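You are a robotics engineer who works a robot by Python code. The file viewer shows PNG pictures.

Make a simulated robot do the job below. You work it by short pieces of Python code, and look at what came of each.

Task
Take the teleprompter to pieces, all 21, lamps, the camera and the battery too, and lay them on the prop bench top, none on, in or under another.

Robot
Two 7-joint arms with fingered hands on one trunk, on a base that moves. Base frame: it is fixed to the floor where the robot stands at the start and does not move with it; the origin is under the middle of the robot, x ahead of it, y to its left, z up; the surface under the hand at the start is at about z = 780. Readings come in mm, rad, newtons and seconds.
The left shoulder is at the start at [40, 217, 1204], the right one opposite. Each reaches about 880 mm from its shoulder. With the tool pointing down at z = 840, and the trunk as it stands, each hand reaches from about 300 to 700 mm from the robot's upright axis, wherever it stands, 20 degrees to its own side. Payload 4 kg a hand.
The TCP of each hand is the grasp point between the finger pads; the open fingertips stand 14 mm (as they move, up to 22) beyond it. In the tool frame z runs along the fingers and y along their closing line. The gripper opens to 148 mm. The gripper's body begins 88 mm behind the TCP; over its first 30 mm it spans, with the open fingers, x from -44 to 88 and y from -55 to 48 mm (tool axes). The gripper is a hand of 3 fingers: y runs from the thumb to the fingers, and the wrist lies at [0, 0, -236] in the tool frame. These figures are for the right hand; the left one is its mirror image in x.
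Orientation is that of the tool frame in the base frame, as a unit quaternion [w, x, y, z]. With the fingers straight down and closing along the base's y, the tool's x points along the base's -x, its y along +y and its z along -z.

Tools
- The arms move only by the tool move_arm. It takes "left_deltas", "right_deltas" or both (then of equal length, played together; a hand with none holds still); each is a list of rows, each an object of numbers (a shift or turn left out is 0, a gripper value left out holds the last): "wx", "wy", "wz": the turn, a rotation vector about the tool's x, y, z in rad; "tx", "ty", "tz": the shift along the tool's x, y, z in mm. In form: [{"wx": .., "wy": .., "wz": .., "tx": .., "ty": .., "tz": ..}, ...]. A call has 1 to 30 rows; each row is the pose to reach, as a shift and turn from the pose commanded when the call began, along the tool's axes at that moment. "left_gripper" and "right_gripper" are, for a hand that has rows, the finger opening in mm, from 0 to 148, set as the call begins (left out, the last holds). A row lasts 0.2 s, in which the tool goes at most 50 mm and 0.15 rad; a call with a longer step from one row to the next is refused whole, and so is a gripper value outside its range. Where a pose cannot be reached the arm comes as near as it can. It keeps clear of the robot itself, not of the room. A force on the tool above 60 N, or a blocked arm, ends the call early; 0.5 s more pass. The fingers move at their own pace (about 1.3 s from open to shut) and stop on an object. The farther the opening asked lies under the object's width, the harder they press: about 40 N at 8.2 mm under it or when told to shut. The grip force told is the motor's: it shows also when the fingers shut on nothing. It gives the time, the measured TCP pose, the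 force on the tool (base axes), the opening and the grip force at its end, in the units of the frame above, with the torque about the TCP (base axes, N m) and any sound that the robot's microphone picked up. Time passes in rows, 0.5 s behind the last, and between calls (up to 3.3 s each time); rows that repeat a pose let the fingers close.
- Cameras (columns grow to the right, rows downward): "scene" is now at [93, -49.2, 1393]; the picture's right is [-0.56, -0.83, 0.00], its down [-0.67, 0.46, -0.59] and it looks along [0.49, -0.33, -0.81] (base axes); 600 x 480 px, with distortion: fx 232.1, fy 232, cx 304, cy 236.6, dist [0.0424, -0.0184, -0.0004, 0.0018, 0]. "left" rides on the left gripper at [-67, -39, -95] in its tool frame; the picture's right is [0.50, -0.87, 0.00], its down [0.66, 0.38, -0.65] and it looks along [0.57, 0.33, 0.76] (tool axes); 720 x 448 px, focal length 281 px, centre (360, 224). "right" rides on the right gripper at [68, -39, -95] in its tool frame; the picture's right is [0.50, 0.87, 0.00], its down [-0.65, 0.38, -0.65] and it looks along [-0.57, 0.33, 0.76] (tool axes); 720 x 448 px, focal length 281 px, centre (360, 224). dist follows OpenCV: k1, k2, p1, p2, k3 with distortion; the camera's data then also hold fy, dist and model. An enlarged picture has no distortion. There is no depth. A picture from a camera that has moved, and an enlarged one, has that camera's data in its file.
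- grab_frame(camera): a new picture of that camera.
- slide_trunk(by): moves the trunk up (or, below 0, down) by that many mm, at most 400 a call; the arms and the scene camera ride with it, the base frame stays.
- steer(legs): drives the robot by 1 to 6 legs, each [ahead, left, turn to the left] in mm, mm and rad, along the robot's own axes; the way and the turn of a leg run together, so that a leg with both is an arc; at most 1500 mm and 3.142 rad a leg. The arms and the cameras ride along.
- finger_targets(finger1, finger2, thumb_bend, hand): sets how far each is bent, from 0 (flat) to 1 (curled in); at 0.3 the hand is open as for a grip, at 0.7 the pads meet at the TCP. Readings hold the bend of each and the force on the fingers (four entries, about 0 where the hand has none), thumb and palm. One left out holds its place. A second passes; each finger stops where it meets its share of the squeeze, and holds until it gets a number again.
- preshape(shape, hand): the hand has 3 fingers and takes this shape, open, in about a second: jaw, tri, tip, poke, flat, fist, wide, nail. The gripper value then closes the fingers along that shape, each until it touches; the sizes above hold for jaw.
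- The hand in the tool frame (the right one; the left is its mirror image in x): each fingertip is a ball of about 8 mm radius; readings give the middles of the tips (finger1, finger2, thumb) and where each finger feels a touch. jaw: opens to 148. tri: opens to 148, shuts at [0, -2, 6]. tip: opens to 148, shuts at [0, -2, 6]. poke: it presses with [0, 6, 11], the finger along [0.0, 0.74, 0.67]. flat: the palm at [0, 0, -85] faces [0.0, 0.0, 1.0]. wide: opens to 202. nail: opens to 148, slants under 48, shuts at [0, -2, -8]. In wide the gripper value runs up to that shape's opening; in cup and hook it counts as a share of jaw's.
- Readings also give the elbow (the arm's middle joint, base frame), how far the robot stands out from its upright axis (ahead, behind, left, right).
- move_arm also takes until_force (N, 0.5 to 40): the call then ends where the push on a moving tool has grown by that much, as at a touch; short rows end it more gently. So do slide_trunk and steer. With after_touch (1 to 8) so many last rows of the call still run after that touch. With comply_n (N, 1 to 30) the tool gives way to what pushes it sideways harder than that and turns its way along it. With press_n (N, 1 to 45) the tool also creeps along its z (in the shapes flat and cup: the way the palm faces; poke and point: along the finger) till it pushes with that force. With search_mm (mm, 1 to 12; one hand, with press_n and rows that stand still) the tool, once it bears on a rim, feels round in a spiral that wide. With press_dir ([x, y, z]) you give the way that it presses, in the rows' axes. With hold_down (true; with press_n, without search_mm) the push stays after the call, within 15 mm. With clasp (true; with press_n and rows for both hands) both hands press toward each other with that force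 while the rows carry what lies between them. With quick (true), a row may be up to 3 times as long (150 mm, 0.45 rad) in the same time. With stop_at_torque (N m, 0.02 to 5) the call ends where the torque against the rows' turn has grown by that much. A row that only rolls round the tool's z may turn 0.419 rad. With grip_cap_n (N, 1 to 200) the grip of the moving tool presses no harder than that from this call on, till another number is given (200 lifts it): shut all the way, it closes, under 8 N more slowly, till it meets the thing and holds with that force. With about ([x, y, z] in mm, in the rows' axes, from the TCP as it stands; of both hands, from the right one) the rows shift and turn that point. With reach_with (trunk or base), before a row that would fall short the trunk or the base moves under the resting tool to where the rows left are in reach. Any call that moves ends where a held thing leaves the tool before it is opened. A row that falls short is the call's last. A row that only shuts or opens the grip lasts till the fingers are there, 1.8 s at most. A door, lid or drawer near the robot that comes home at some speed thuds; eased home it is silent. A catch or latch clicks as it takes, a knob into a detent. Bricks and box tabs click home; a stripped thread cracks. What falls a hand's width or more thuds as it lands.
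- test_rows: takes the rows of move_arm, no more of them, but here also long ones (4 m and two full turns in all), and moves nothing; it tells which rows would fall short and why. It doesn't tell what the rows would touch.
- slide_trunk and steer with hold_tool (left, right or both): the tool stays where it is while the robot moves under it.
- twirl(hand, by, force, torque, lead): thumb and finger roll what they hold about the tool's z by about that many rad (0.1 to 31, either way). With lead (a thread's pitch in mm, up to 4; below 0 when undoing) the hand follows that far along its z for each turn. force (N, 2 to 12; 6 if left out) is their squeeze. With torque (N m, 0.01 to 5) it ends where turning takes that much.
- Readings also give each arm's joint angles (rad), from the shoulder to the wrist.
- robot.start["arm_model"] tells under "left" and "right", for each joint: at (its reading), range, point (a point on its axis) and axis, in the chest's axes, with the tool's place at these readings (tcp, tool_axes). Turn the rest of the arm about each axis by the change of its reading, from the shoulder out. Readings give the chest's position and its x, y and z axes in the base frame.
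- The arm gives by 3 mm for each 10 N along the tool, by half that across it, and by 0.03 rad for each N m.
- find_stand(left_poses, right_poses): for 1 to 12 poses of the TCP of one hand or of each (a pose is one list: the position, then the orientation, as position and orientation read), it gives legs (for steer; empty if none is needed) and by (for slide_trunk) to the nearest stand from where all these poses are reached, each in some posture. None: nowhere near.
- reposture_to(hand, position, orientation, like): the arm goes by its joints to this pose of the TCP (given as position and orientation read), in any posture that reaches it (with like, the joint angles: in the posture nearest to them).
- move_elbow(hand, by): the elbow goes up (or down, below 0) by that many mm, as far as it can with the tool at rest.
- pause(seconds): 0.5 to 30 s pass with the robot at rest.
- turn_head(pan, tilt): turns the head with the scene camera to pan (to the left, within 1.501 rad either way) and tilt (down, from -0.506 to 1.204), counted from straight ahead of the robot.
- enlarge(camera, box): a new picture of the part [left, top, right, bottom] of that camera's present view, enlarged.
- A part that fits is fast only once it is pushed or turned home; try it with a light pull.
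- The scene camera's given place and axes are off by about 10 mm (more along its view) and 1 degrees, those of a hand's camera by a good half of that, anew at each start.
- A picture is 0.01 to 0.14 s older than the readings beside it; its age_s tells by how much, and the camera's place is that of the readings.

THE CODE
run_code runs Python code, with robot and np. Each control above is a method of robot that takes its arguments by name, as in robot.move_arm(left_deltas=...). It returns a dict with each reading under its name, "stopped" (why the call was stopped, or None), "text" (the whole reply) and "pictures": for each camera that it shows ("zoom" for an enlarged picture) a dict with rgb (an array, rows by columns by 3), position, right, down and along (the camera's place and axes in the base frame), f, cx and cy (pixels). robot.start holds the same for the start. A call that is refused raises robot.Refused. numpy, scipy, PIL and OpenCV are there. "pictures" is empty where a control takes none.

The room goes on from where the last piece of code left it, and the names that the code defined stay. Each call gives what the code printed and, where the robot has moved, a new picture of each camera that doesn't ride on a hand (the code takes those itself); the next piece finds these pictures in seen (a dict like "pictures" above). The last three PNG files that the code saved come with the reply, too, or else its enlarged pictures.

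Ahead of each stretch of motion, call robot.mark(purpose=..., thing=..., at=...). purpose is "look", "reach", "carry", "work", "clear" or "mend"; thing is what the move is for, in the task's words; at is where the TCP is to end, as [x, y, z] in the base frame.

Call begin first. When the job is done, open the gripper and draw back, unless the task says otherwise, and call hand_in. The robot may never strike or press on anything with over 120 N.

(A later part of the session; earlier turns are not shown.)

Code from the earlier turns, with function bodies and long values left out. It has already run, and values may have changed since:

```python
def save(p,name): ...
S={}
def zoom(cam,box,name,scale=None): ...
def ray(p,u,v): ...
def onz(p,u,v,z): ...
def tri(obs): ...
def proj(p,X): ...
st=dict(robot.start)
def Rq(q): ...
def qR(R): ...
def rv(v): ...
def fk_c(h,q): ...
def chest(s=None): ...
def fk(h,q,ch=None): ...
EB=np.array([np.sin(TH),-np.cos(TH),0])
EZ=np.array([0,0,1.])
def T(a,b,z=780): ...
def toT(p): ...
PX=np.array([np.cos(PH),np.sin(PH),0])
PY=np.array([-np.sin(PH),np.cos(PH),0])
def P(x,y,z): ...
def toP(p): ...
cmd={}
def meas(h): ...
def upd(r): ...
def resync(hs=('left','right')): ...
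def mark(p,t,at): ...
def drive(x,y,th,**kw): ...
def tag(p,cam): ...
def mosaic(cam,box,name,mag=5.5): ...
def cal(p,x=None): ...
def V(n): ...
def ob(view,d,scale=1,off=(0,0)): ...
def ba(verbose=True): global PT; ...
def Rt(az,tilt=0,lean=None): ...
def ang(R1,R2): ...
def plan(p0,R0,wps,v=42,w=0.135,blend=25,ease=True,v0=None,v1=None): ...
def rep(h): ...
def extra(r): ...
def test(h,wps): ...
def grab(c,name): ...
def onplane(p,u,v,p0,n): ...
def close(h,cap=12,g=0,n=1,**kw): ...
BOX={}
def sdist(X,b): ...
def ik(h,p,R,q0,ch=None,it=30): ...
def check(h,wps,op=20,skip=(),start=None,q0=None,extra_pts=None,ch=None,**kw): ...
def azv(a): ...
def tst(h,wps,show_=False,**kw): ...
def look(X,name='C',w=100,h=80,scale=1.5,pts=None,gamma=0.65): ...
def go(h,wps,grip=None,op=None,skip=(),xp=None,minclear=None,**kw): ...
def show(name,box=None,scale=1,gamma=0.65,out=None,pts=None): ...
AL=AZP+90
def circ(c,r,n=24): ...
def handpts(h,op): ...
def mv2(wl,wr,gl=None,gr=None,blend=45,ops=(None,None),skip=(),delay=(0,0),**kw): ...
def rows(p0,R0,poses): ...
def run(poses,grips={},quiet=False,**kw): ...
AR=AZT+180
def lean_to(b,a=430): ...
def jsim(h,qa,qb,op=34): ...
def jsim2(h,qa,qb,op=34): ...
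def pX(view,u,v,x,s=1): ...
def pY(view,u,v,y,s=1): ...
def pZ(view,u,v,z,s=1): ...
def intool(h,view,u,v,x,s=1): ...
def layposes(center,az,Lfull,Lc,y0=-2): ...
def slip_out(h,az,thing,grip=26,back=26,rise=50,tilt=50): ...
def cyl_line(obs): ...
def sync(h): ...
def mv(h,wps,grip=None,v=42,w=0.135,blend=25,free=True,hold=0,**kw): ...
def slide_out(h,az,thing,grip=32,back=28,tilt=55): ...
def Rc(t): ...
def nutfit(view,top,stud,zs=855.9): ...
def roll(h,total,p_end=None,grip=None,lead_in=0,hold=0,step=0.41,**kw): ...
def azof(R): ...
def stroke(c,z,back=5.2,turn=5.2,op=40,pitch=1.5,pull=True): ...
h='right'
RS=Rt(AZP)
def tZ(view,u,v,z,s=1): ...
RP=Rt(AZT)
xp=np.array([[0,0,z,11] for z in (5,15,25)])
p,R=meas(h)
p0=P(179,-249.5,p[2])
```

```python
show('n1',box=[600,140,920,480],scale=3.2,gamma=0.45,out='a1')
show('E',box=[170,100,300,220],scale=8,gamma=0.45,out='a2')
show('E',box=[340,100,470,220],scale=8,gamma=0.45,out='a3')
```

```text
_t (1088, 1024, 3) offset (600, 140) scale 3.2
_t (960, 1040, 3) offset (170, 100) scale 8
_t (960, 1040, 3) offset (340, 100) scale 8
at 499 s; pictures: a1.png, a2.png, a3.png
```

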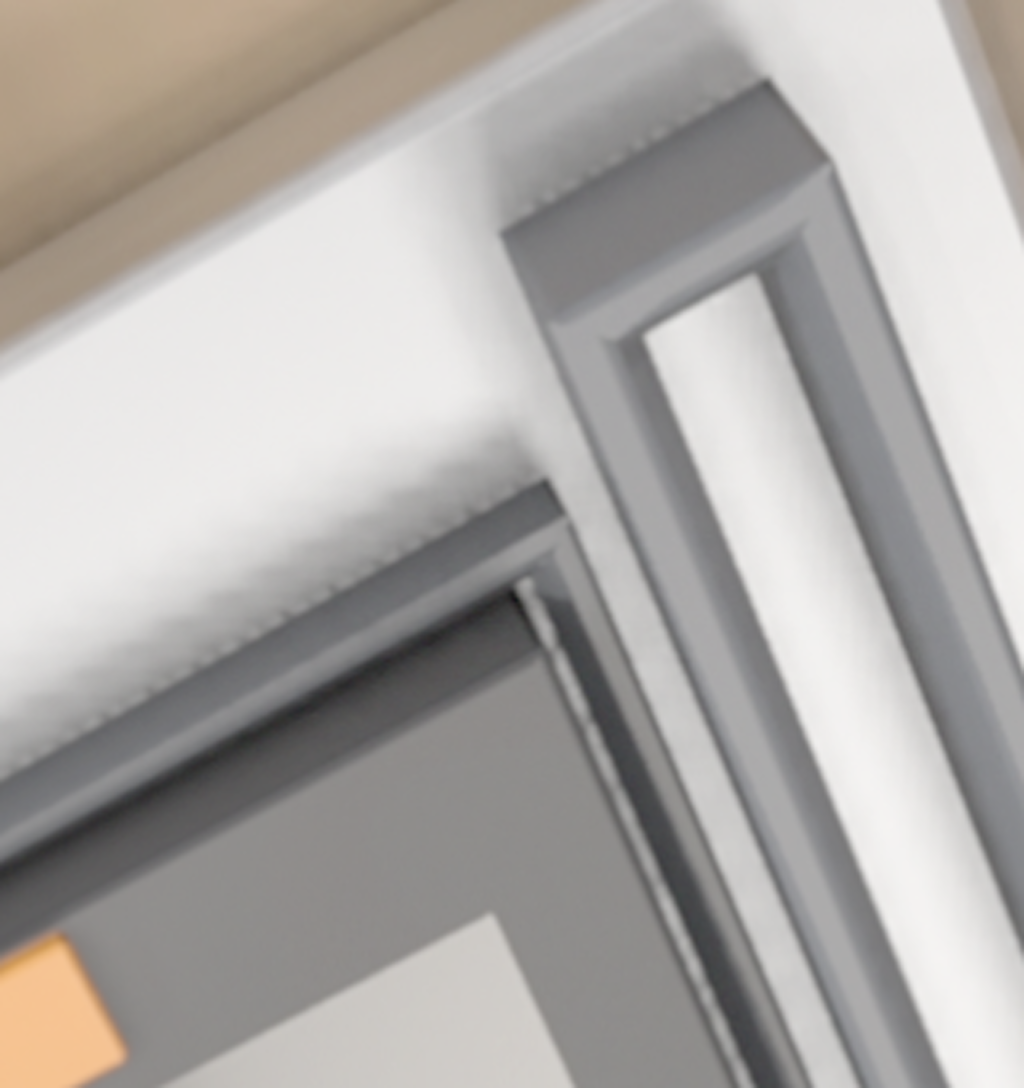

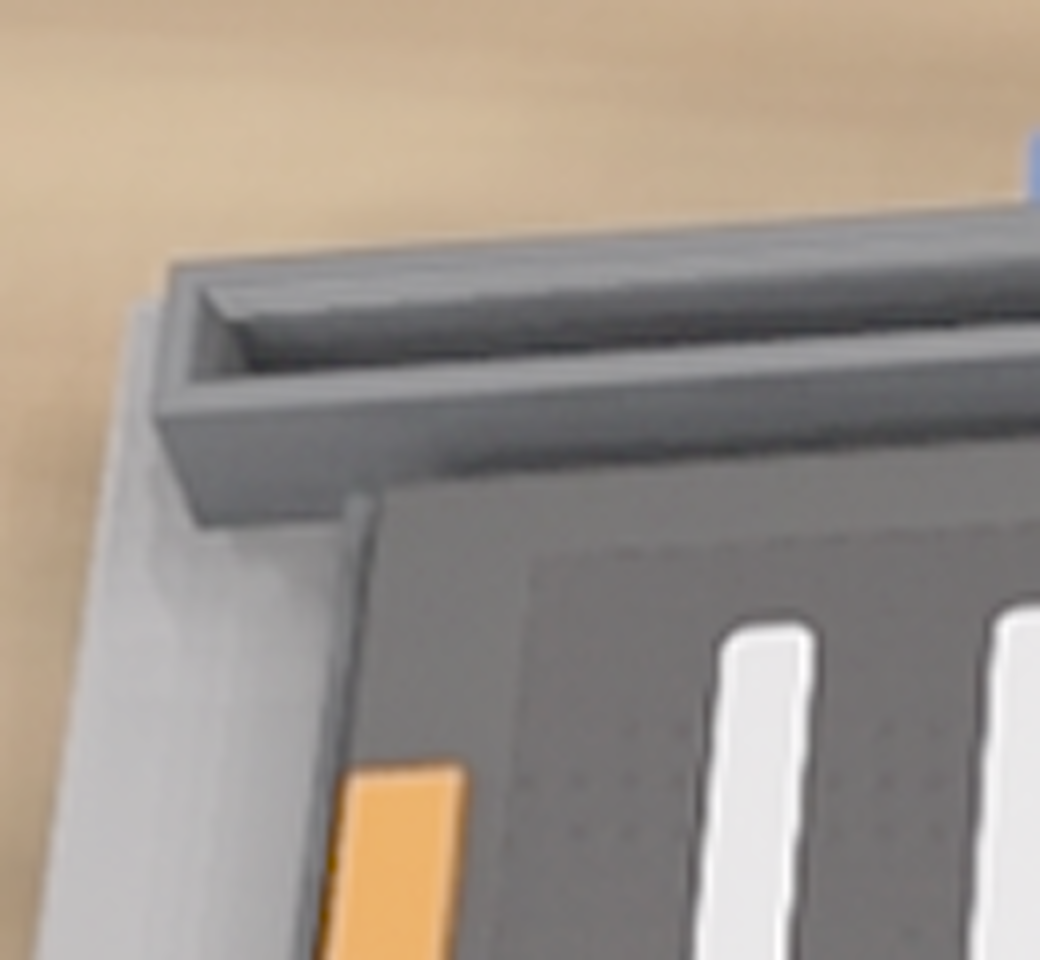

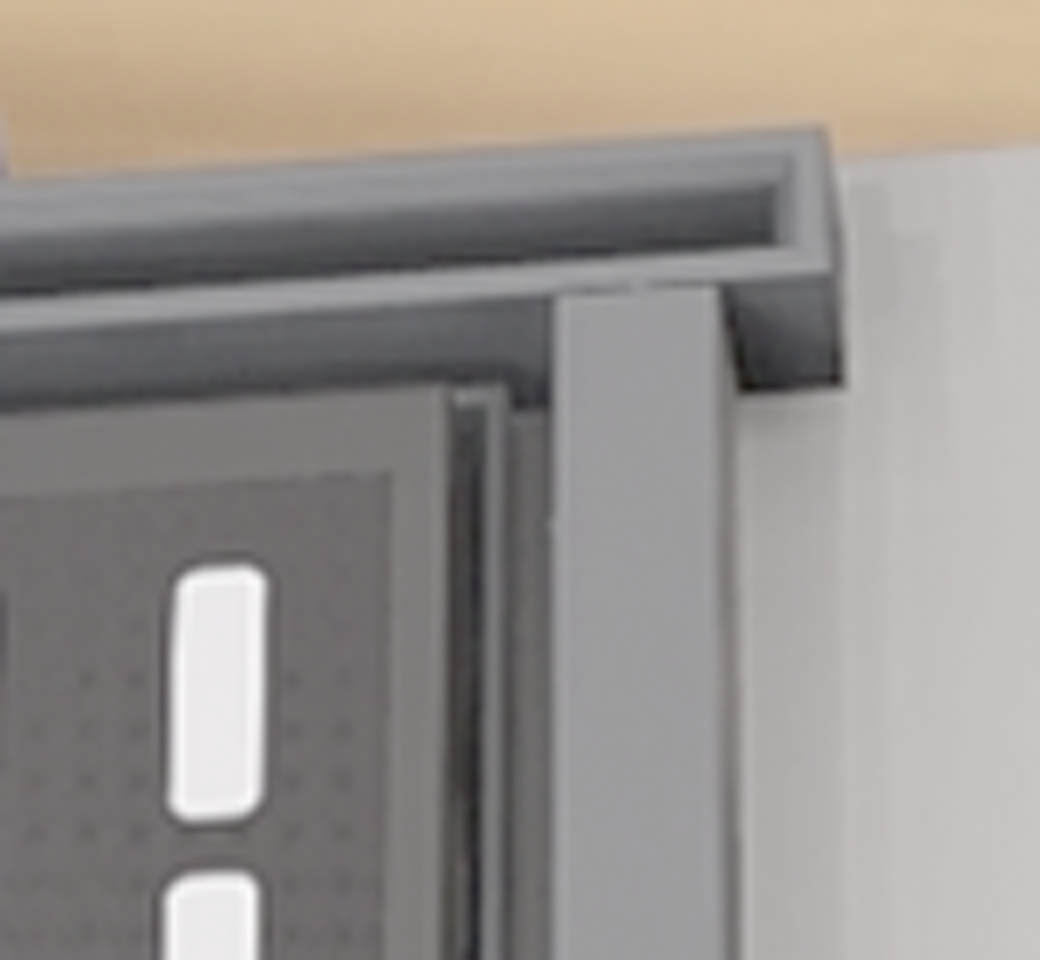

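```python
N=lambda u,v:(V('n1'),600+u/3.2,140+v/3.2)
E2=lambda u,v:(V('E'),170+u/8,100+v/8)
E3=lambda u,v:(V('E'),340+u/8,100+v/8)
for n,a,b in [('trough top outer',N(832,163),E2(170,266)),('trough top inner',N(555,325),E2(155,416)),('trough foot inner',N(502,235),E2(200,528)),('rim top corner',N(570,516),E2(348,497)),('tablet corner',N(541,652),E2(383,490)),('screen corner',N(492,912),E2(530,565)),('orange front',N(65,938),E2(349,770)),('orange back',N(128,1056),E2(466,763))]:
    X,e=tri([a,b]);print(n,toP(X),round(e,2))
print('rim foot',toP(onz(*N(548,480),794)), 'tr foot',toP(onz(*N(502,235),794)))
for z in (803,805,806,807):
  print(z,'tab back far',toP(onz(*E3(447,385),z)),'sill L',toP(onz(*E3(555,297),z)),'sill R',toP(onz(*E3(718,288),z)),'trough in back',toP(onz(*E3(832,272),z)))
  print('  near front',pZ('E',415,873,z,2.2),'near back',pZ('E',865,836,z,2.2),'far front',toP(onz(*E2(383,490),z)))
print('rim back',[toP(onz(*E3(u,390),798)) for u in (485,507)])
print('trough foot',toP(onz(*E3(843,385),794)),'sill foot',toP(onz(*E3(740,390),794)))
print('sill in n1 (top edges)',[pZ('n1',u,v,806) for u,v in [(540,993),(803,883),(540,1035),(830,917)]],'tab back',[pZ('n1',u,v,804) for u,v in [(540,957),(785,853)]])
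```

```text
trough top outer [206.3  -4.8 808.5] 0.13
trough top inner [192.1  -5.2 808.2] 0.14
trough foot inner [192.1  -5.  794.9] 0.0
rim top corner [189.6 -17.6 800.6] 0.2
tablet corner [185.8 -21.5 805.4] 0.05
screen corner [178.1 -33.  805.5] 0.34
orange front [158.3 -22.2 807.5] 0.15
orange back [158.4 -30.3 807.1] 0.22
rim foot [189.6 -18.2 794. ] tr foot [192.2  -5.4 794. ]
803 tab back far [ 188.9 -124.5  803. ] sill L [ 196.7 -132.4  803. ] sill R [ 196.6 -144.5  803. ] trough in back [ 197.4 -153.   803. ]
  near front [ 32.1 -21.4 803. ] near back [  32.3 -125.6  803. ] far front [187.8 -20.7 803. ]
805 tab back far [ 187.2 -124.8  805. ] sill L [ 195.  -132.6  805. ] sill R [ 194.9 -144.7  805. ] trough in back [ 195.7 -153.2  805. ]
  near front [ 30.9 -22.1 805. ] near back [  31.1 -125.9  805. ] far front [186.2 -21.4 805. ]
806 tab back far [ 186.4 -124.9  806. ] sill L [ 194.2 -132.8  806. ] sill R [ 194.  -144.8  806. ] trough in back [ 194.8 -153.3  806. ]
  near front [ 30.4 -22.4 806. ] near back [  30.6 -126.   806. ] far front [185.4 -21.7 806. ]
807 tab back far [ 185.5 -125.1  807. ] sill L [ 193.3 -132.9  807. ] sill R [ 193.2 -145.   807. ] trough in back [ 194.  -153.4  807. ]
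  near front [ 29.8 -22.7 807. ] near back [  30.  -126.1  807. ] far front [184.5 -22.  807. ]
rim back [array([ 192.3, -126.6,  798. ]), array([ 192.1, -128.2,  798. ])]
trough foot [ 193.8 -152.9  794. ] sill foot [ 194.  -145.2  794. ]
sill in n1 (top edges) [array([  85.5, -135.3,  806. ]), array([ 149. , -134.6,  806. ]), array([  79.3, -147.6,  806. ]), array([ 150.6, -146.8,  806. ])] tab back [array([  89.9, -127. ,  804. ]), array([ 148.4, -126.5,  804. ])]
at 499 s; pictures: none, as the robot has not moved
```

```python
look(T(430,300,780),w=190,h=90,scale=1.3)
BOX['trough']=('P',[9,-153,790],[207,-5,808.5])
RPU=Rt(AL-60,11,AL)
F1=np.array([63.2,36.5,6])
def ballp(th):
    t=np.radians(th);return P(63,-126.5+3.5*np.tan(t)+104*np.cos(t)-10.5*np.sin(t)+7.7,795+104*np.sin(t)+10.5*np.cos(t)+2.3)
tp=lambda b:b-RPU@F1
print(toP(tp(ballp(0))),toP(tp(ballp(30))))
p,R=meas('right')
wr=[(p+EZ*50,RP),(P(100,-250,905),Rt(AL-70,5,AL)),(tp(P(63,-4,880)),RPU),(tp(P(63,-4,806)),RPU)]
print(tst('right',wr));check('right',wr,op=130)
RLP=Rt(AL,60);zl=RLP[:,2];yl=RLP[:,1]
gl=P(112,-37,851.5)+zl*19+yl*4.4
print(toP(gl))
wl=[(gl-zl*100,RLP),(gl,RLP)]
print(tst('left',wl));qL=check('left',wl,op=56)
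```

```text
_t (640, 1357, 3) offset (0, 0) scale 1.3
[ 63.  -85.3 827.6] [  63.  -102.5  878.2]
every row is in reach
13 rows; ik err 0.2 q [1.32, -0.39, -1.8, 0.74, 1.99, -1.8, 1.22] elbowT [  53.6  372.5 1130.2]
  trough -8 row 12 [63.0, 36.0, 6.0]
  mic 2 row 0 [0.0, -73.0, 6.0]
  plate 3 row 12 [63.0, 36.0, 6.0]
  lamp2 9 row 12 [0.0, -73.0, 6.0]
  spA 16 row 0 [0.0, -73.0, 6.0]
  table 17 row 12 [63.0, 36.0, 6.0]
  sp2 18 row 3 [63.0, 36.0, 6.0]
  nut1 21 row 0 [-63.0, 36.0, 6.0]
  batt 24 row 0 [63.0, 36.0, -2.0]
[112.  -51.3 838.2]
every row is in reach
18 rows; ik err 0.2 q [0.88, 0.7, -1.1, 1.1, -1.32, 1.37, -2.01] elbowT [-104.6  -87.5 1036. ]
  trough 2 row 17 [31.0, 18.0, 6.0]
  plate 17 row 17 [31.0, 18.0, 6.0]
at 499 s; pictures: scene, C.png
```

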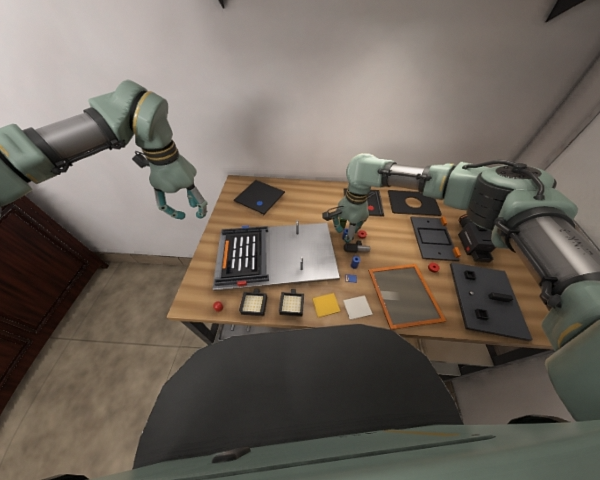

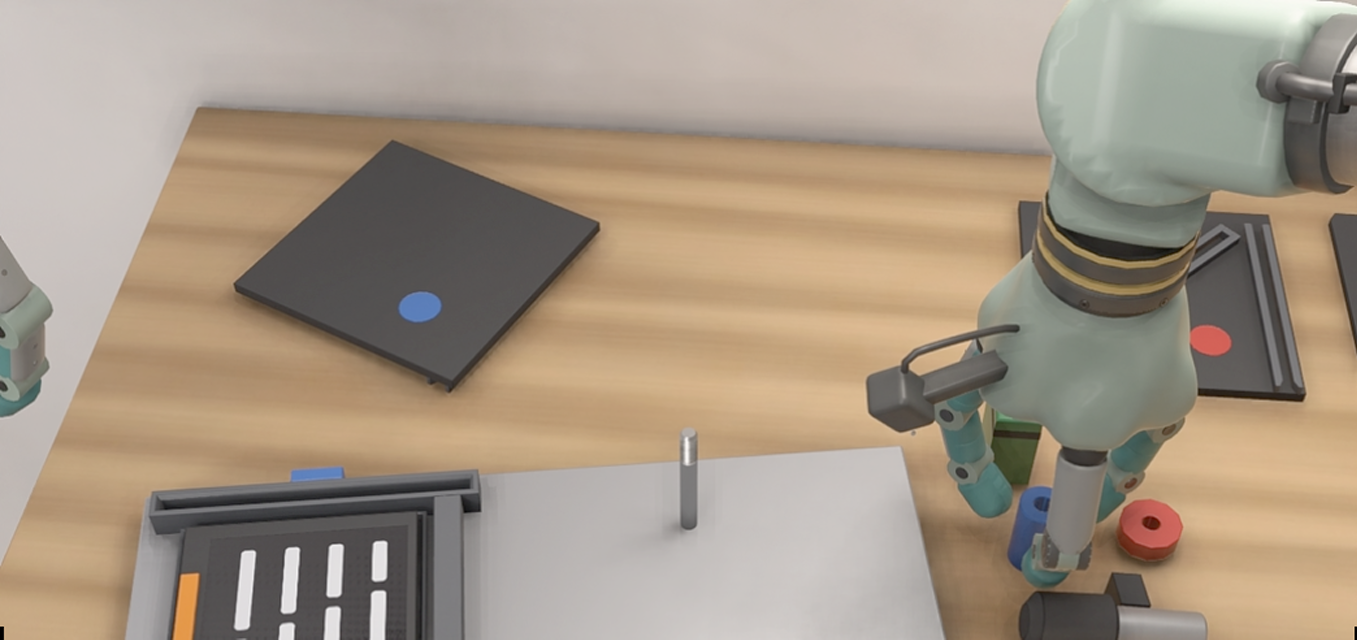

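```python
for uv in [(235,287),(393,141),(599,222),(448,383)]: print('wf',tZ('C',*uv,792,1.3))
print('wn',tZ('C',1020,201,785,1.3),'plate',tZ('C',901,448,794,1.3),tZ('C',480,475,794,1.3))
c0,C0=chest()
def corners(c,az,L=104,W=155):
    d=azv(az);e=np.cross(EZ,d);return [toT(c+d*s*L/2+e*t*W/2)[:2].round().tolist() for s,t in ((1,1),(1,-1),(-1,-1),(-1,1))]
for dz in (0,-80,-140):
  for cen,az in [(T(455,362,780),AR-40),(T(450,360,780),AR-25),(T(440,365,780),AR-10),(T(470,370,780),AR)]:
    at=layposes(cen,az,104,80,-4.4)
    print('---',dz,toT(cen),round(az-AR),corners(cen,az))
    ch=(c0+EZ*dz,C0)
    w=[(gl+EZ*60,RLP),(at(60,55)[0]+EZ*80,Rt(az,55)),at(22,61)]
    check('left',w,op=12,start=(gl,RLP),q0=qL,ch=ch,skip=('table','trough'))
```

```text
wf [435.8  65.4 792. ]
wf [561.6 123.9 792. ]
wf [503.4 248.6 792. ]
wf [376.9 187.9 792. ]
wn [550.2 480.5 785. ] plate [350.9 414.  794. ] [316.8 214.1 794. ]
--- 0 [455. 362. 780.] -40 [[365.0, 388.0], [465.0, 269.0], [545.0, 336.0], [445.0, 455.0]]
14 rows; ik err 3.0 q [1.02, -0.16, -0.83, 0.19, -1.39, 0.57, -1.62] elbowT [  22.3  189.3 1047.7]
  wf 13 row 13 [-45.0, 26.0, -43.0]
  plate 14 row 13 [41.0, 24.0, -59.0]
  sp2 18 row 13 [36.0, 0.0, -135.0]
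--- 0 [450. 360. 780.] -25 [[370.0, 408.0], [436.0, 268.0], [530.0, 312.0], [464.0, 452.0]]
14 rows; ik err 0.2 q [0.92, -0.0, -1.19, 0.75, -2.71, 0.33, 0.3] elbowT [  -4.7  141.9 1003.2]
  sp2 -8 row 13 [31.0, 19.0, -135.0]
  plate 5 row 13 [45.0, 26.0, -43.0]
  wf 23 row 13 [-45.0, 26.0, -43.0]
--- 0 [440. 365. 780.] -10 [[375.0, 432.0], [402.0, 280.0], [505.0, 298.0], [478.0, 450.0]]
15 rows; ik err 70.6 q [1.35, -0.26, -2.57, 0.82, -2.86, 0.62, 2.17] elbowT [  46.9  215.5 1116.8]
  sp2 -8 row 14 [-18.0, 34.0, -115.0]
  plate -4 row 14 [45.0, 26.0, -43.0]
  sp1 12 row 14 [0.0, 0.0, -236.0]
--- 0 [470. 370. 780.] 0 [[418.0, 447.0], [418.0, 292.0], [522.0, 292.0], [522.0, 448.0]]
16 rows; ik err 0.3 q [1.1, -0.38, -2.24, 0.26, -2.86, 0.53, 1.64] elbowT [   6.9  271.2 1051.3]
  sp2 12 row 15 [-31.0, 20.0, -135.0]
  plate 12 row 15 [0.0, 39.0, -98.0]
  batt 23 row 15 [45.0, 26.0, -43.0]
  sp1 26 row 15 arm
--- -80 [455. 362. 780.] -40 [[365.0, 388.0], [465.0, 269.0], [545.0, 336.0], [445.0, 455.0]]
14 rows; ik err 0.2 q [1.06, 0.09, -1.17, 0.8, -1.84, 0.51, -0.66] elbowT [ 18.1 104.4 967.7]
  wf 13 row 13 [-45.0, 26.0, -43.0]
  plate 14 row 13 [41.0, 24.0, -59.0]
  sp2 18 row 13 [36.0, 0.0, -135.0]
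--- -80 [450. 360. 780.] -25 [[370.0, 408.0], [436.0, 268.0], [530.0, 312.0], [464.0, 452.0]]
14 rows; ik err 0.1 q [1.02, 0.11, -1.26, 1.06, -2.82, 0.59, 0.44] elbowT [  8.8  97.8 953.4]
  sp2 -8 row 13 [31.0, 19.0, -135.0]
  plate 5 row 13 [45.0, 26.0, -43.0]
  wf 23 row 13 [-45.0, 26.0, -43.0]
--- -80 [440. 365. 780.] -10 [[375.0, 432.0], [402.0, 280.0], [505.0, 298.0], [478.0, 450.0]]
15 rows; ik err 48.8 q [1.6, -0.22, -2.57, 1.13, -2.86, 0.72, 2.15] elbowT [  62.8  197.5 1120.9]
  sp2 -8 row 14 [-18.0, 34.0, -115.0]
  plate -4 row 14 [45.0, 26.0, -43.0]
  sp1 12 row 14 [0.0, 0.0, -236.0]
--- -80 [470. 370. 780.] 0 [[418.0, 447.0], [418.0, 292.0], [522.0, 292.0], [522.0, 448.0]]
16 rows; ik err 0.2 q [1.42, -0.24, -2.3, 0.84, -2.86, 0.83, 1.71] elbowT [  54.3  212.5 1065.1]
  sp2 12 row 15 [-31.0, 20.0, -135.0]
  plate 12 row 15 [0.0, 39.0, -98.0]
  batt 23 row 15 [45.0, 26.0, -43.0]
  sp1 28 row 15 arm
--- -140 [455. 362. 780.] -40 [[365.0, 388.0], [465.0, 269.0], [545.0, 336.0], [445.0, 455.0]]
14 rows; ik err 0.1 q [1.15, 0.15, -1.22, 0.98, -2.0, 0.58, -0.39] elbowT [ 26.   78.2 936.5]
  wf 13 row 13 [-45.0, 26.0, -43.0]
  plate 14 row 13 [41.0, 24.0, -59.0]
  sp2 18 row 13 [36.0, 0.0, -135.0]
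--- -140 [450. 360. 780.] -25 [[370.0, 408.0], [436.0, 268.0], [530.0, 312.0], [464.0, 452.0]]
14 rows; ik err 0.1 q [1.13, 0.16, -1.31, 1.2, -2.8, 0.72, 0.48] elbowT [ 22.4  77.  929.1]
  sp2 -8 row 13 [31.0, 19.0, -135.0]
  plate 5 row 13 [45.0, 26.0, -43.0]
  wf 23 row 13 [-45.0, 26.0, -43.0]
--- -140 [440. 365. 780.] -10 [[375.0, 432.0], [402.0, 280.0], [505.0, 298.0], [478.0, 450.0]]
15 rows; ik err 26.0 q [1.75, -0.2, -2.57, 1.26, -2.86, 0.73, 2.14] elbowT [  61.7  190.1 1116. ]
  sp2 -8 row 14 [-18.0, 34.0, -115.0]
  plate -4 row 14 [45.0, 26.0, -43.0]
  sp1 11 row 14 arm
--- -140 [470. 370. 780.] 0 [[418.0, 447.0], [418.0, 292.0], [522.0, 292.0], [522.0, 448.0]]
16 rows; ik err 0.3 q [1.52, -0.17, -2.15, 1.01, -2.86, 0.95, 1.55] elbowT [  62.5  186.4 1042.9]
  sp2 12 row 15 [-31.0, 20.0, -135.0]
  plate 12 row 15 [0.0, 39.0, -98.0]
  batt 23 row 15 [45.0, 26.0, -43.0]
  sp1 27 row 15 arm
at 499 s; pictures: none, as the robot has not moved
```

```python
DZ=120;up=EZ*DZ
def hh(pl,Rl,ol,pr,Rr,orr):
    A=handpts('left',ol);B=handpts('right',orr);a=pl+A[:,:3]@Rl.T;b=pr+B[:,:3]@Rr.T
    d=np.linalg.norm(a[:,None]-b[None],axis=2)-A[:,3,None]-B[None,:,3];i,j=np.unravel_index(d.argmin(),d.shape);return round(d.min()),A[i,:3].round().tolist(),B[j,:3].round().tolist()
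for back in (100,80,50,20,0): print(back,hh(gl-zl*back,RLP,56,tp(ballp(30)),RPU,130),hh(gl-zl*back,RLP,56,tp(P(63,-4,812)),RPU,130)[0],hh(gl-zl*back,RLP,56,tp(P(63,-4,880)),RPU,130)[0])
BOX.pop('wf')
ch=(c0-up,C0)
q=check('right',[(tp(P(63,-4,806)),RPU),(tp(ballp(30)),RPU)],op=130,start=(tp(P(63,-4,830)),RPU),q0=[1.32,-0.39,-1.8,0.74,1.99,-1.8,1.22],ch=ch)
qL2=check('left',[(gl,RLP)],op=56,start=(gl-zl*100,RLP),q0=qL,ch=ch)
for cen,az in [(T(472,360,780),AR-36),(T(475,362,780),AR-42)]:
    at=layposes(cen,az,104,80,-4.4);print(corners(cen,az))
    w=[(gl+EZ*70,RLP),(at(60,55)[0]+EZ*90,Rt(az,55)),at(60,55),at(18,61)]
    check('left',w,op=12,start=(gl,RLP),q0=qL2,ch=ch,skip=('table','trough'))
    print(tst('left',[(gl-zl*100+up,RLP),(gl+up,RLP)]+[(a+up,b) for a,b in w]))
```

```text
100 (43, [0.0, -36.0, 6.0], [56.0, 32.0, -49.0]) 23 30
80 (34, [0.0, -36.0, 6.0], [56.0, 32.0, -49.0]) 9 19
50 (18, [31.0, 18.0, 6.0], [63.0, 36.0, 6.0]) -5 17
20 (13, [34.0, 20.0, -2.0], [63.0, 36.0, 6.0]) -15 21
0 (13, [40.0, 23.0, -18.0], [63.0, 36.0, 6.0]) -17 10
4 rows; ik err 0.2 q [1.7, -0.24, -1.75, 1.09, 2.39, -2.0, 1.44] elbowT [  93.3  418.5 1138.1]
  trough 3 row 0 [63.0, 36.0, 6.0]
  plate 18 row 0 [63.0, 36.0, 6.0]
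  lamp2 23 row 0 [0.0, -73.0, 6.0]
4 rows; ik err 0.2 q [1.02, 0.82, -1.08, 1.38, -1.34, 1.38, -1.72] elbowT [-111.4 -122.6  968.3]
  trough 2 row 3 [31.0, 18.0, 6.0]
  plate 17 row 3 [31.0, 18.0, 6.0]
[[384.0, 392.0], [475.0, 267.0], [560.0, 328.0], [469.0, 453.0]]
15 rows; ik err 0.3 q [1.13, 0.09, -1.22, 0.86, -2.04, 0.51, -0.35] elbowT [ 27.7 100.8 948.8]
  sp2 21 row 14 [31.0, 19.0, -135.0]
  plate 22 row 14 [18.0, 34.0, -98.0]
every row is in reach
[[384.0, 385.0], [488.0, 270.0], [566.0, 339.0], [462.0, 454.0]]
15 rows; ik err 0.3 q [1.13, 0.04, -1.11, 0.67, -1.72, 0.62, -0.88] elbowT [ 33.  119.8 954. ]
every row is in reach
at 499 s; pictures: scene
```

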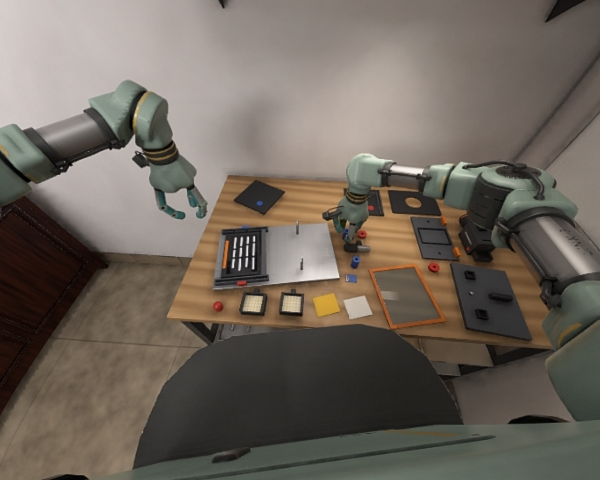

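```python
BOX['wf']=('T',[376,65,780],[562,249,794])
h='right';p,R=meas(h)
RPU=Rt(AL-60,10.5,AL)
tp=lambda b:b-RPU@F1
wl=[(gl-zl*112,RLP)]
p1=p+EZ*48-EB*6
wr=[(P(112,-255,912),Rt(AL-72,5,AL)),(tp(P(63,-5,880)),RPU),(tp(P(63,-5,824)),RPU,22)]
sync('left')
psl=plan(*cmd['left'],wl,blend=30);psr=[(p1,RP)]*3+plan(p1,RP,wr,blend=30)
n=max(len(psl),len(psr));print(len(psl),len(psr))
d=[hh(*psl[min(i,len(psl)-1)],56,*psr[min(i,len(psr)-1)],130)[0] for i in range(n)];print(d)
if min(d)>20:
    mark('clear','spacer',p1)
    go(h,[(p+EZ*28,RP,16),(p1,RP,25)],skip=('spB','table'),blend=8)
    mark('reach','tablet',tp(ballp(0)))
    mv2(wl,wr,gl=56,gr=130,blend=30,delay=(0,3))
    grab('right','r3');show('r3',scale=1.5);grab('left','l6');show('l6',scale=1.5)
```

```text
16 16
[277, 284, 292, 291, 265, 240, 217, 178, 140, 106, 75, 44, 29, 32, 34, 35]
3 rows; ik err 0.2 q [1.43, 0.49, -1.71, 1.26, 1.98, -1.58, 1.43] elbowT [ 124.   676.7 1164.7]
  mic 9 row 0 [0.0, -23.0, 6.0]
  batt 16 row 0 [28.0, 16.0, -9.0]
  nut1 23 row 0 [-20.0, 12.0, 6.0]
  > right joints allow a turn about the tool's z of: [1.92, -4.538]
r P [ 157.3 -405.7  861. ] T [301.8 473.6] err [-1.2 -0.   0.3] 0.003 F [0.5, -0.1, 0.2] M [0.01, 0.01, 0.01] open 30.1 gf 0.1 [0.0, 0.0, 0.1, 0.0, 0.0, 0.0] t 500.1
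  q [1.433, 0.499, -1.717, 1.299, 1.976, -1.588, 1.459] elbowT [ 122.1  683.4 1166.4]
16 rows; ik err 0.1 q [0.98, 0.84, -1.12, 1.02, -1.31, 1.62, -2.17] elbowT [-122.1 -125.3 1078.9]
13 rows; ik err 0.1 q [1.37, -0.36, -1.79, 0.81, 2.03, -1.81, 1.26] elbowT [  62.8  380.1 1142.7]
  trough 6 row 12 [63.0, 36.0, 6.0]
  sp2 17 row 2 [63.0, 36.0, 6.0]
  plate 21 row 12 [63.0, 36.0, 6.0]
  lamp2 25 row 12 [0.0, -73.0, 6.0]
  > left joints allow a turn about the tool's z of: [0.698, -5.236]
  > right joints allow a turn about the tool's z of: [1.745, -4.363]
l P [112.1  46.2 894.4] T [180.9  35.8] err [0.3 0.4 0.2] 0.008 F [0.9, 0.2, 0.5] M [0.03, 0.01, 0.02] open 54.6 gf 0.2 [0.1, 0.0, 0.0, 0.1, 0.0, 0.0] t 504.5
r P [ 64.1 -75.9 843.1] T [154.1 164.2] err [ 1.  -0.5 -0.1] 0.006 F [0.1, 0.6, 0.1] M [0.02, 0.0, -0.04] open 127.5 gf 0.2 [0.1, 0.1, 0.0, 0.0, 0.0, 0.1] t 504.5
  q [0.97, 0.852, -1.107, 1.052, -1.318, 1.616, -2.162] elbowT [-128.3 -122.4 1081.2]
  q [1.375, -0.358, -1.808, 0.84, 2.037, -1.801, 1.272] elbowT [  63.3  387.1 1144.6]
_t (672, 1080, 3) offset (0, 0) scale 1.5
_t (672, 1080, 3) offset (0, 0) scale 1.5
at 504 s; pictures: scene, r3.png, l6.png
```

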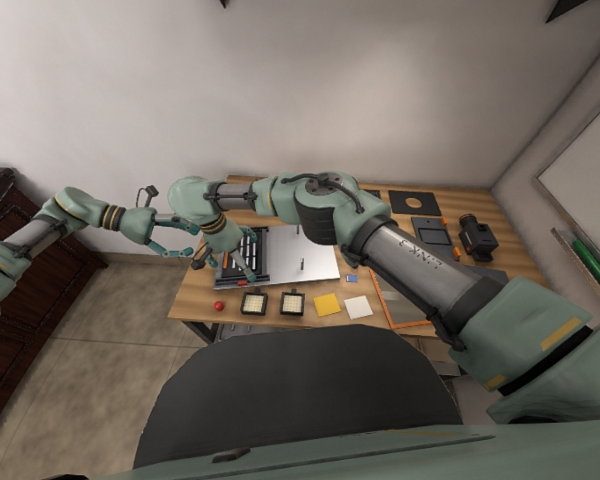

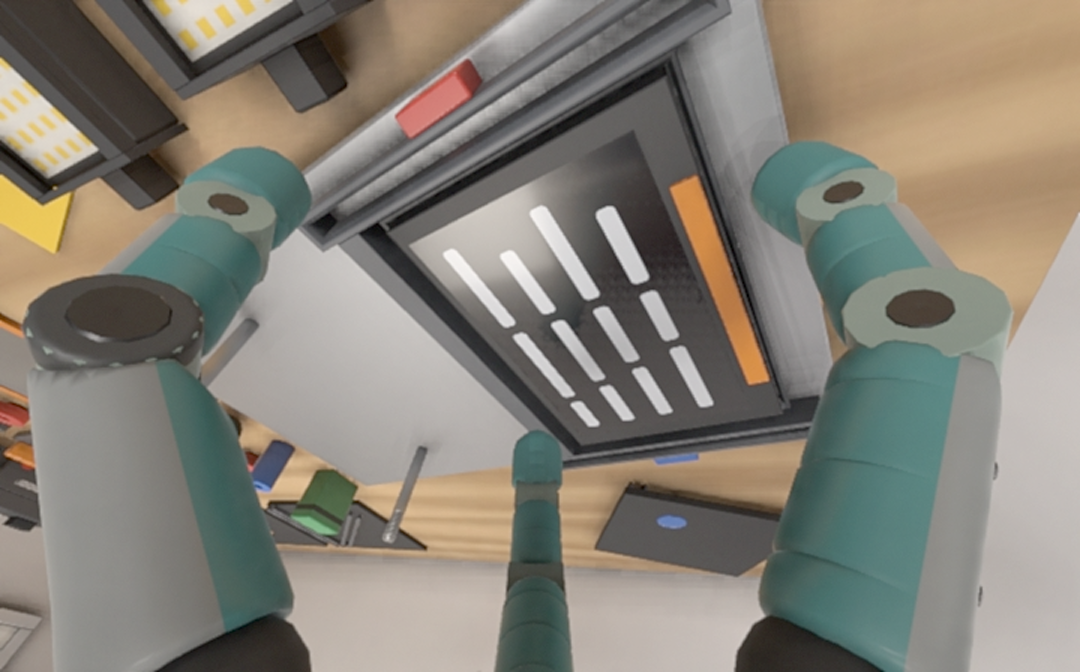

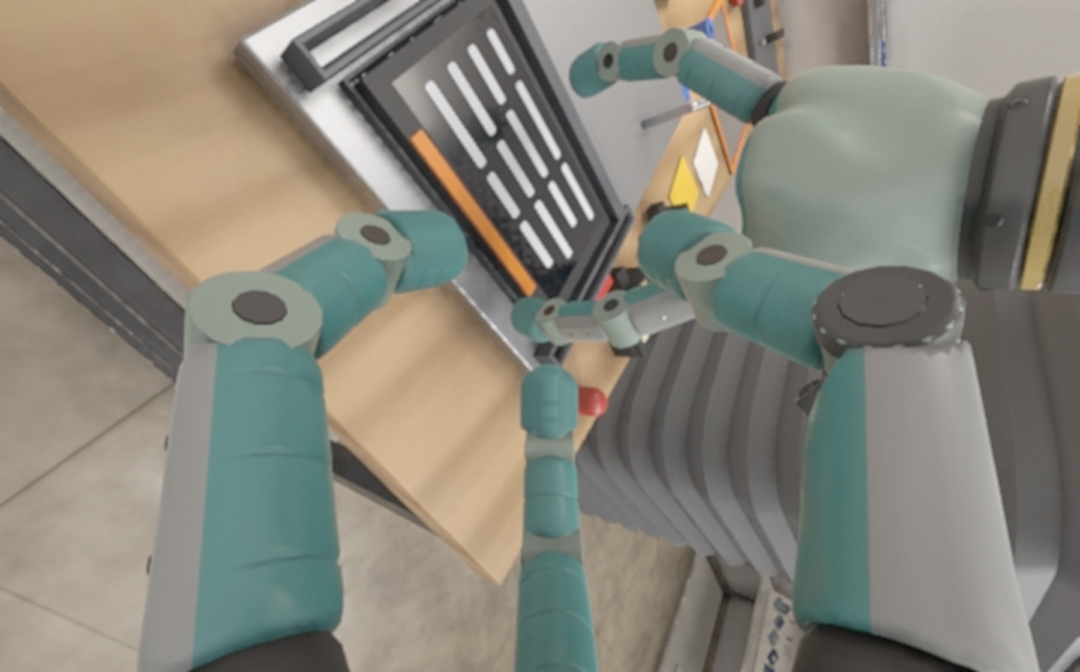

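```python
for a,b in [((770,381),(411,139)),((749,385),(422,129))]:
    X,e=tri([(V('r3'),a[0]/1.5,a[1]/1.5),(V('l6'),b[0]/1.5,b[1]/1.5)]);print(toP(X),round(e,2))
for n,uv,uvE in [('strip near front',(696,175),(430,767)),('strip near back',(670,186),(463,765)),('tab near front',(667,74),(415,873))]:
    X,e=tri([(V('r3'),uv[0]/1.5,uv[1]/1.5),(V('E'),uvE[0]/2.2,uvE[1]/2.2)]);print(n,toP(X),round(e,2),pZ('r3',*uv,807 if 'strip' in n else 805.4,1.5))
def ball(h='right',i=0):
    p,R=meas(h);return toP(p+R@np.array(st[h+'_fingertips'][i]))
print([ball('right',i) for i in range(3)],st['right_fingertips'])
mosaic('left',[290,130,410,250],'n1',mag=5.5);show('n1',scale=1.4,gamma=0.5)
mosaic('right',[430,30,590,200],'n0',mag=5.5);show('n0',scale=1.1,gamma=0.5)
```

```text
[158.  -22.3 808.3] 0.19
[157.9 -30.4 808.5] 0.31
strip near front [ 57.9 -23.5 808.4] 0.56 [ 59.2 -23.7 807. ]
strip near back [ 58.4 -30.9 807.5] 0.58 [ 59.2 -31.1 807. ]
tab near front [ 31.4 -22.4 805. ] 0.56 [ 31.8 -22.7 805.4]
[array([ 64.4,  -5.5, 824.3]), array([ 127.2, -112.4,  844.3]), array([   1. , -113.2,  843.5])] [[62.7, 36.6, 5.8], [-62.9, 36.5, 5.8], [-0.3, -73.0, 6.0]]
_t (923, 1092, 3) offset (0, 0) scale 1.4
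_t (1031, 971, 3) offset (0, 0) scale 1.1
at 504 s; pictures: n1.png, n0.png
```

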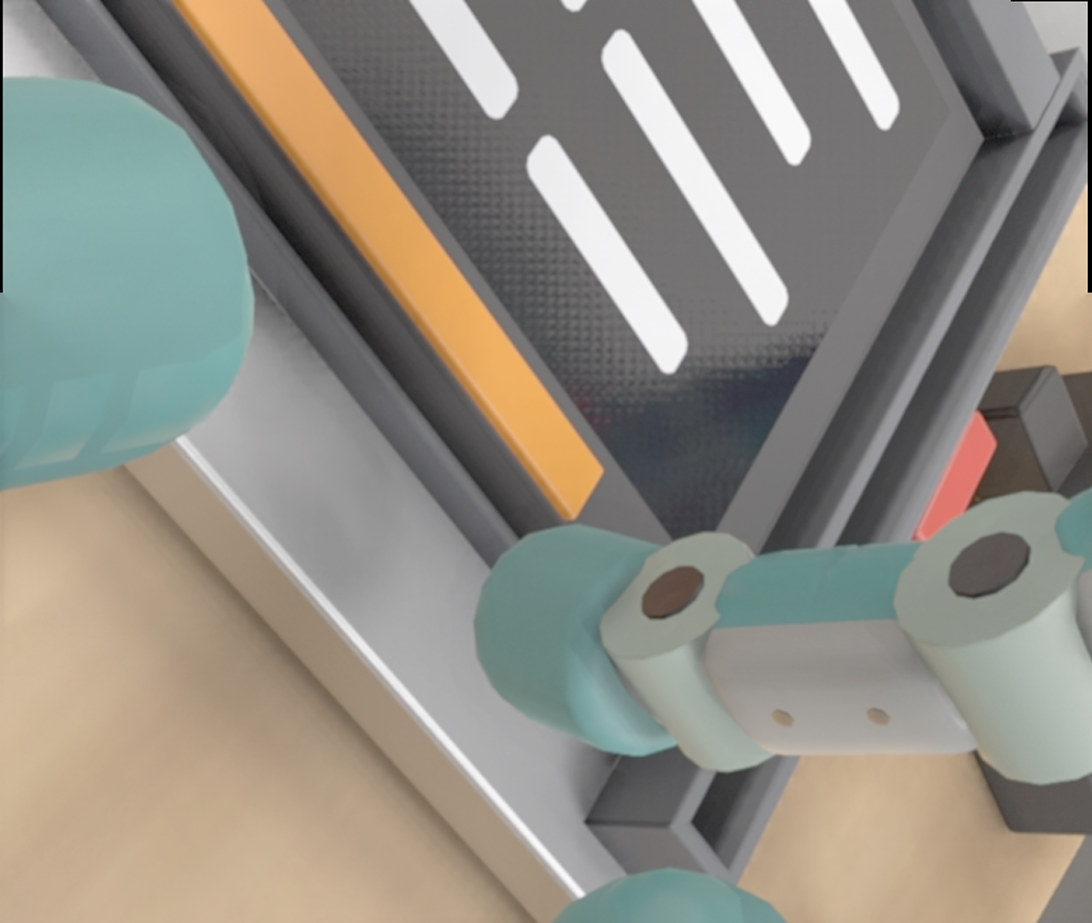

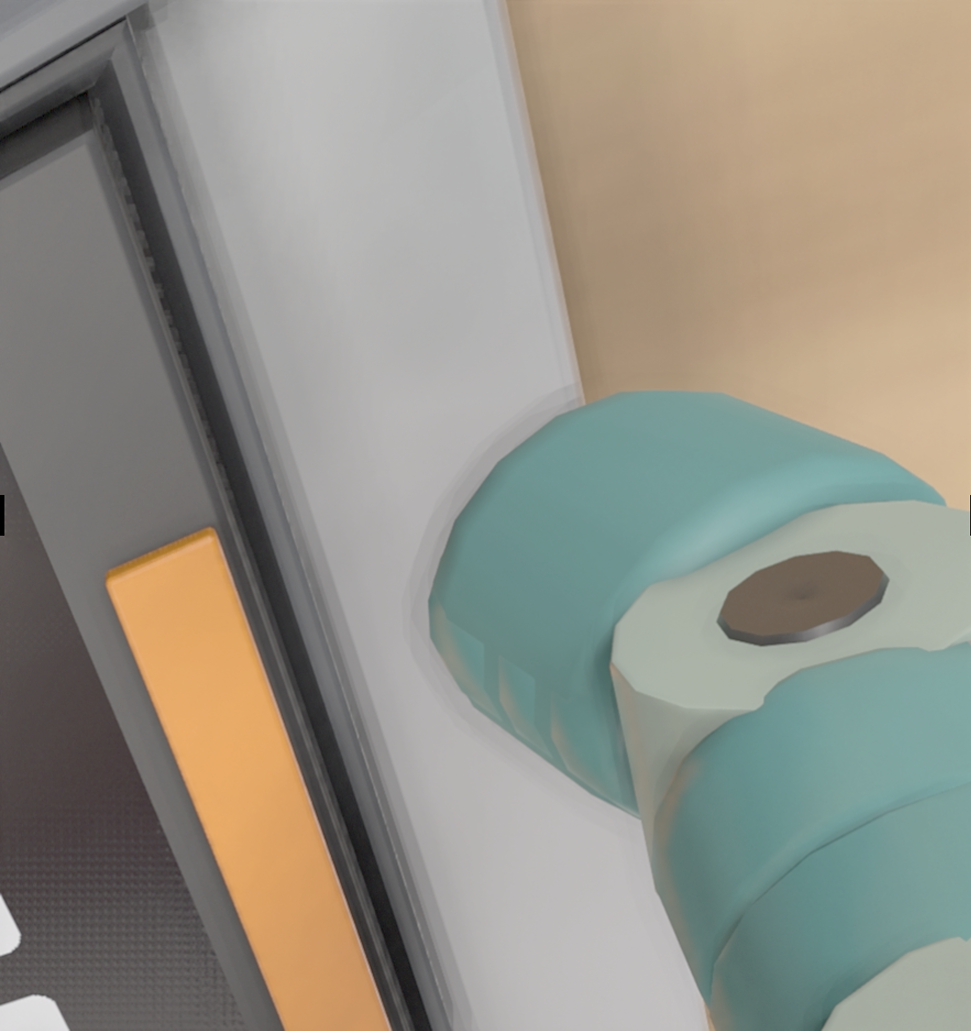

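```python
F1=np.array(st['right_fingertips'][0]);tp=lambda b:b-RPU@F1
r=mv('right',[(tp(P(64.4,-7,810)),RPU,8),(tp(P(64.4,-11,807.2)),RPU,3),(tp(P(64.4,-19,807.2)),RPU,1.6)],blend=3,until_force=3)
print(ball(),st.get('right_touch'),np.array(st['right_force'])@np.array([PX,PY,EZ]).T)
p,R=meas('right')
for t in st.get('right_touch') or []:
    if t: print('touch',toP(p+R@np.array(t)))
mosaic('right',[430,30,590,200],'n0',mag=5.5);show('n0',scale=1.0,gamma=0.5)
grab('left','l6');show('l6',box=[250,120,450,260],scale=5,gamma=0.5)
```

```text
> right joints allow a turn about the tool's z of: [1.92, -4.189]
r P [ 63.4 -86.6 825.5] T [155.3 174.9] err [ 0.1  2.8 -0.6] 0.006 F [-0.2, 1.1, 0.6] M [0.06, -0.01, -0.02] open 130.7 gf 0.1 [1.5, 0.0, 0.0, 0.0, 0.0, 0.0] t 507.1
[ 63.1 -13.5 806.7] [[62.2, 35.6, 11.4], None, None] [-0.5  1.   0.6]
touch [ 63.1 -18.2 801.3]
_t (937, 883, 3) offset (0, 0) scale 1.0
_t (700, 1000, 3) offset (250, 120) scale 5
at 507 s; pictures: scene, n0.png, l6.png
```

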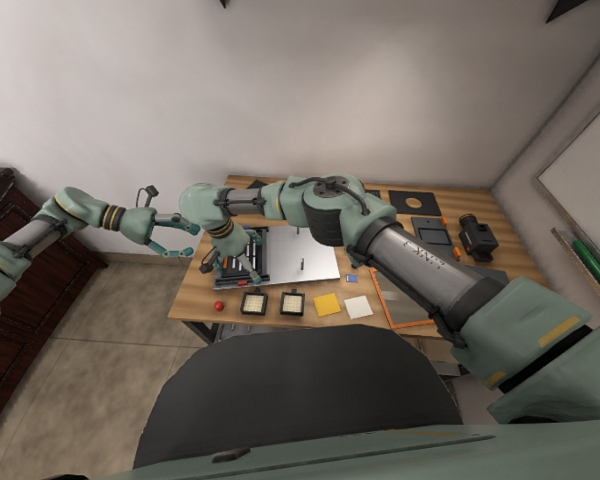

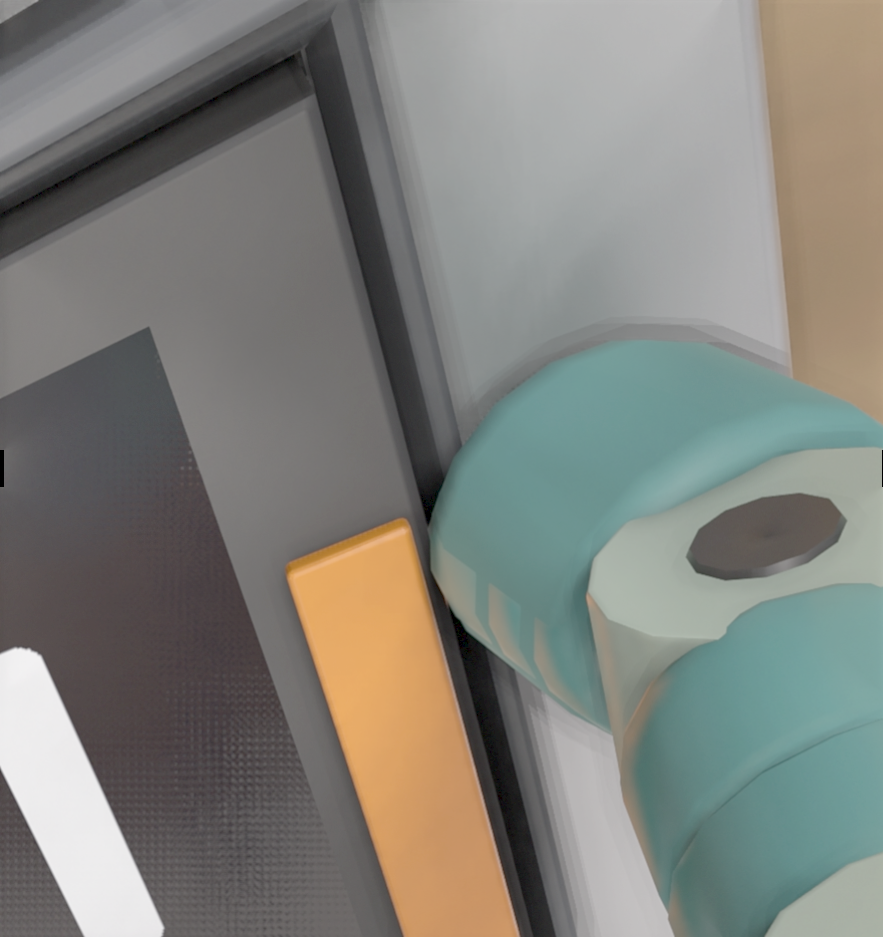

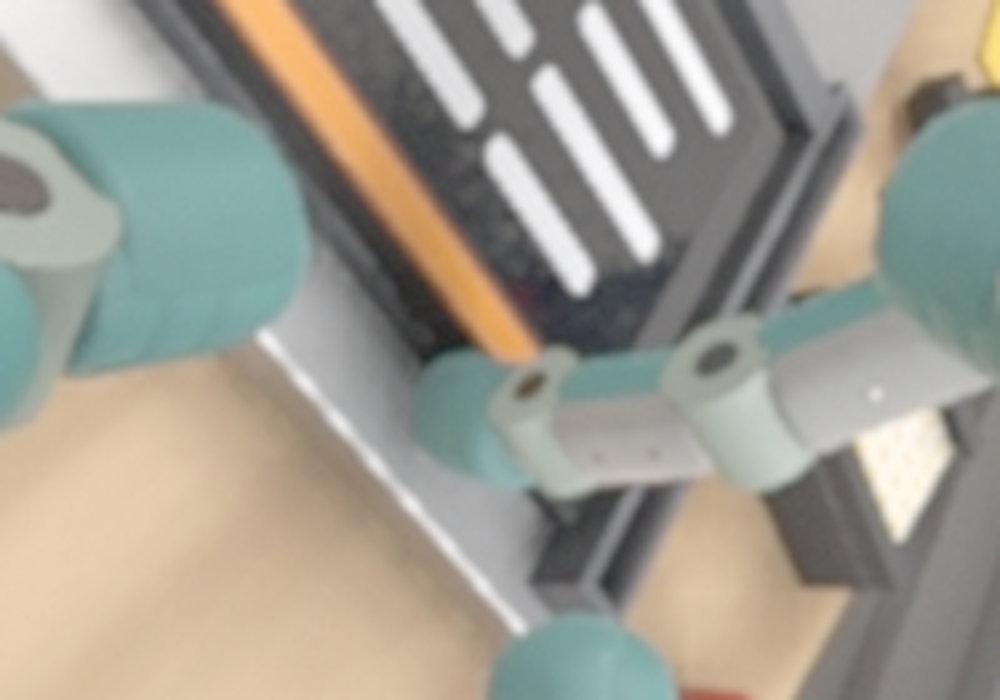

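```python
def report():
    p,R=meas('right');print('ball',ball(),'F_P',(np.array(st['right_force'])@np.array([PX,PY,EZ]).T).round(1),st['right_fingertips'][0],st['right_bend'])
    for t in st.get('right_touch') or []:
        if t: print('touch',toP(p+R@np.array(t)))
mark('work','tablet',tp(ballp(30)))
p0,R0=cmd['right']
ps=[(p0+EZ*0.8,R0),(p0+EZ*1.4,R0)]+[(p0+EZ*1.4,R0)]*3
r=run({'right':ps},press_n=5,press_dir=(R0.T@(-PY)).round(3).tolist())
print(r['text'][:400])
report()
mosaic('right',[430,30,590,200],'n0',mag=5.5);show('n0',scale=1.0,gamma=0.5)
```

```text
> right joints allow a turn about the tool's z of: [1.92, -4.363]
r P [ 63.  -88.2 826.3] T [155.1 176.5] err [-0.7  1.4 -1.2] 0.006 F [1.6, 2.3, 0.0] M [0.05, -0.04, -0.02] open 131.0 gf 0.1 [3.4, 0.0, 0.0, 0.0, 0.0, 0.0] t 508.6
time_s: 508.6
left_position: [566.7, -80.0, 894.2]
left_orientation: [-0.067, 0.12, 0.858, -0.495]
left_force: [0.2, -0.9, -0.7]
left_mean force: [-0.09, -0.15, -0.11]
left_torque: [-0.01, 0.02, 0.0]
left_opening: 54.6
left_gripper_force: 0.1
left_shape: jaw
left_bend: [0.55, 0.55, 0.55]
left_finger forces: [0.1, 0.0, 0.0, 0.0, 0.0, 0.1]
left_fingertips: [[-30.7, 18.3, 6.1], [31.4, 18.2, 6.3], [-0
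ball [ 62.5 -16.8 807.2] F_P [0.9 2.6 0. ] [64.0, 36.4, 6.1] [0.34, 0.35, 0.35]
touch [ 62.9 -21.2 805.1]
_t (937, 883, 3) offset (0, 0) scale 1.0
at 509 s; pictures: scene, n0.png
```

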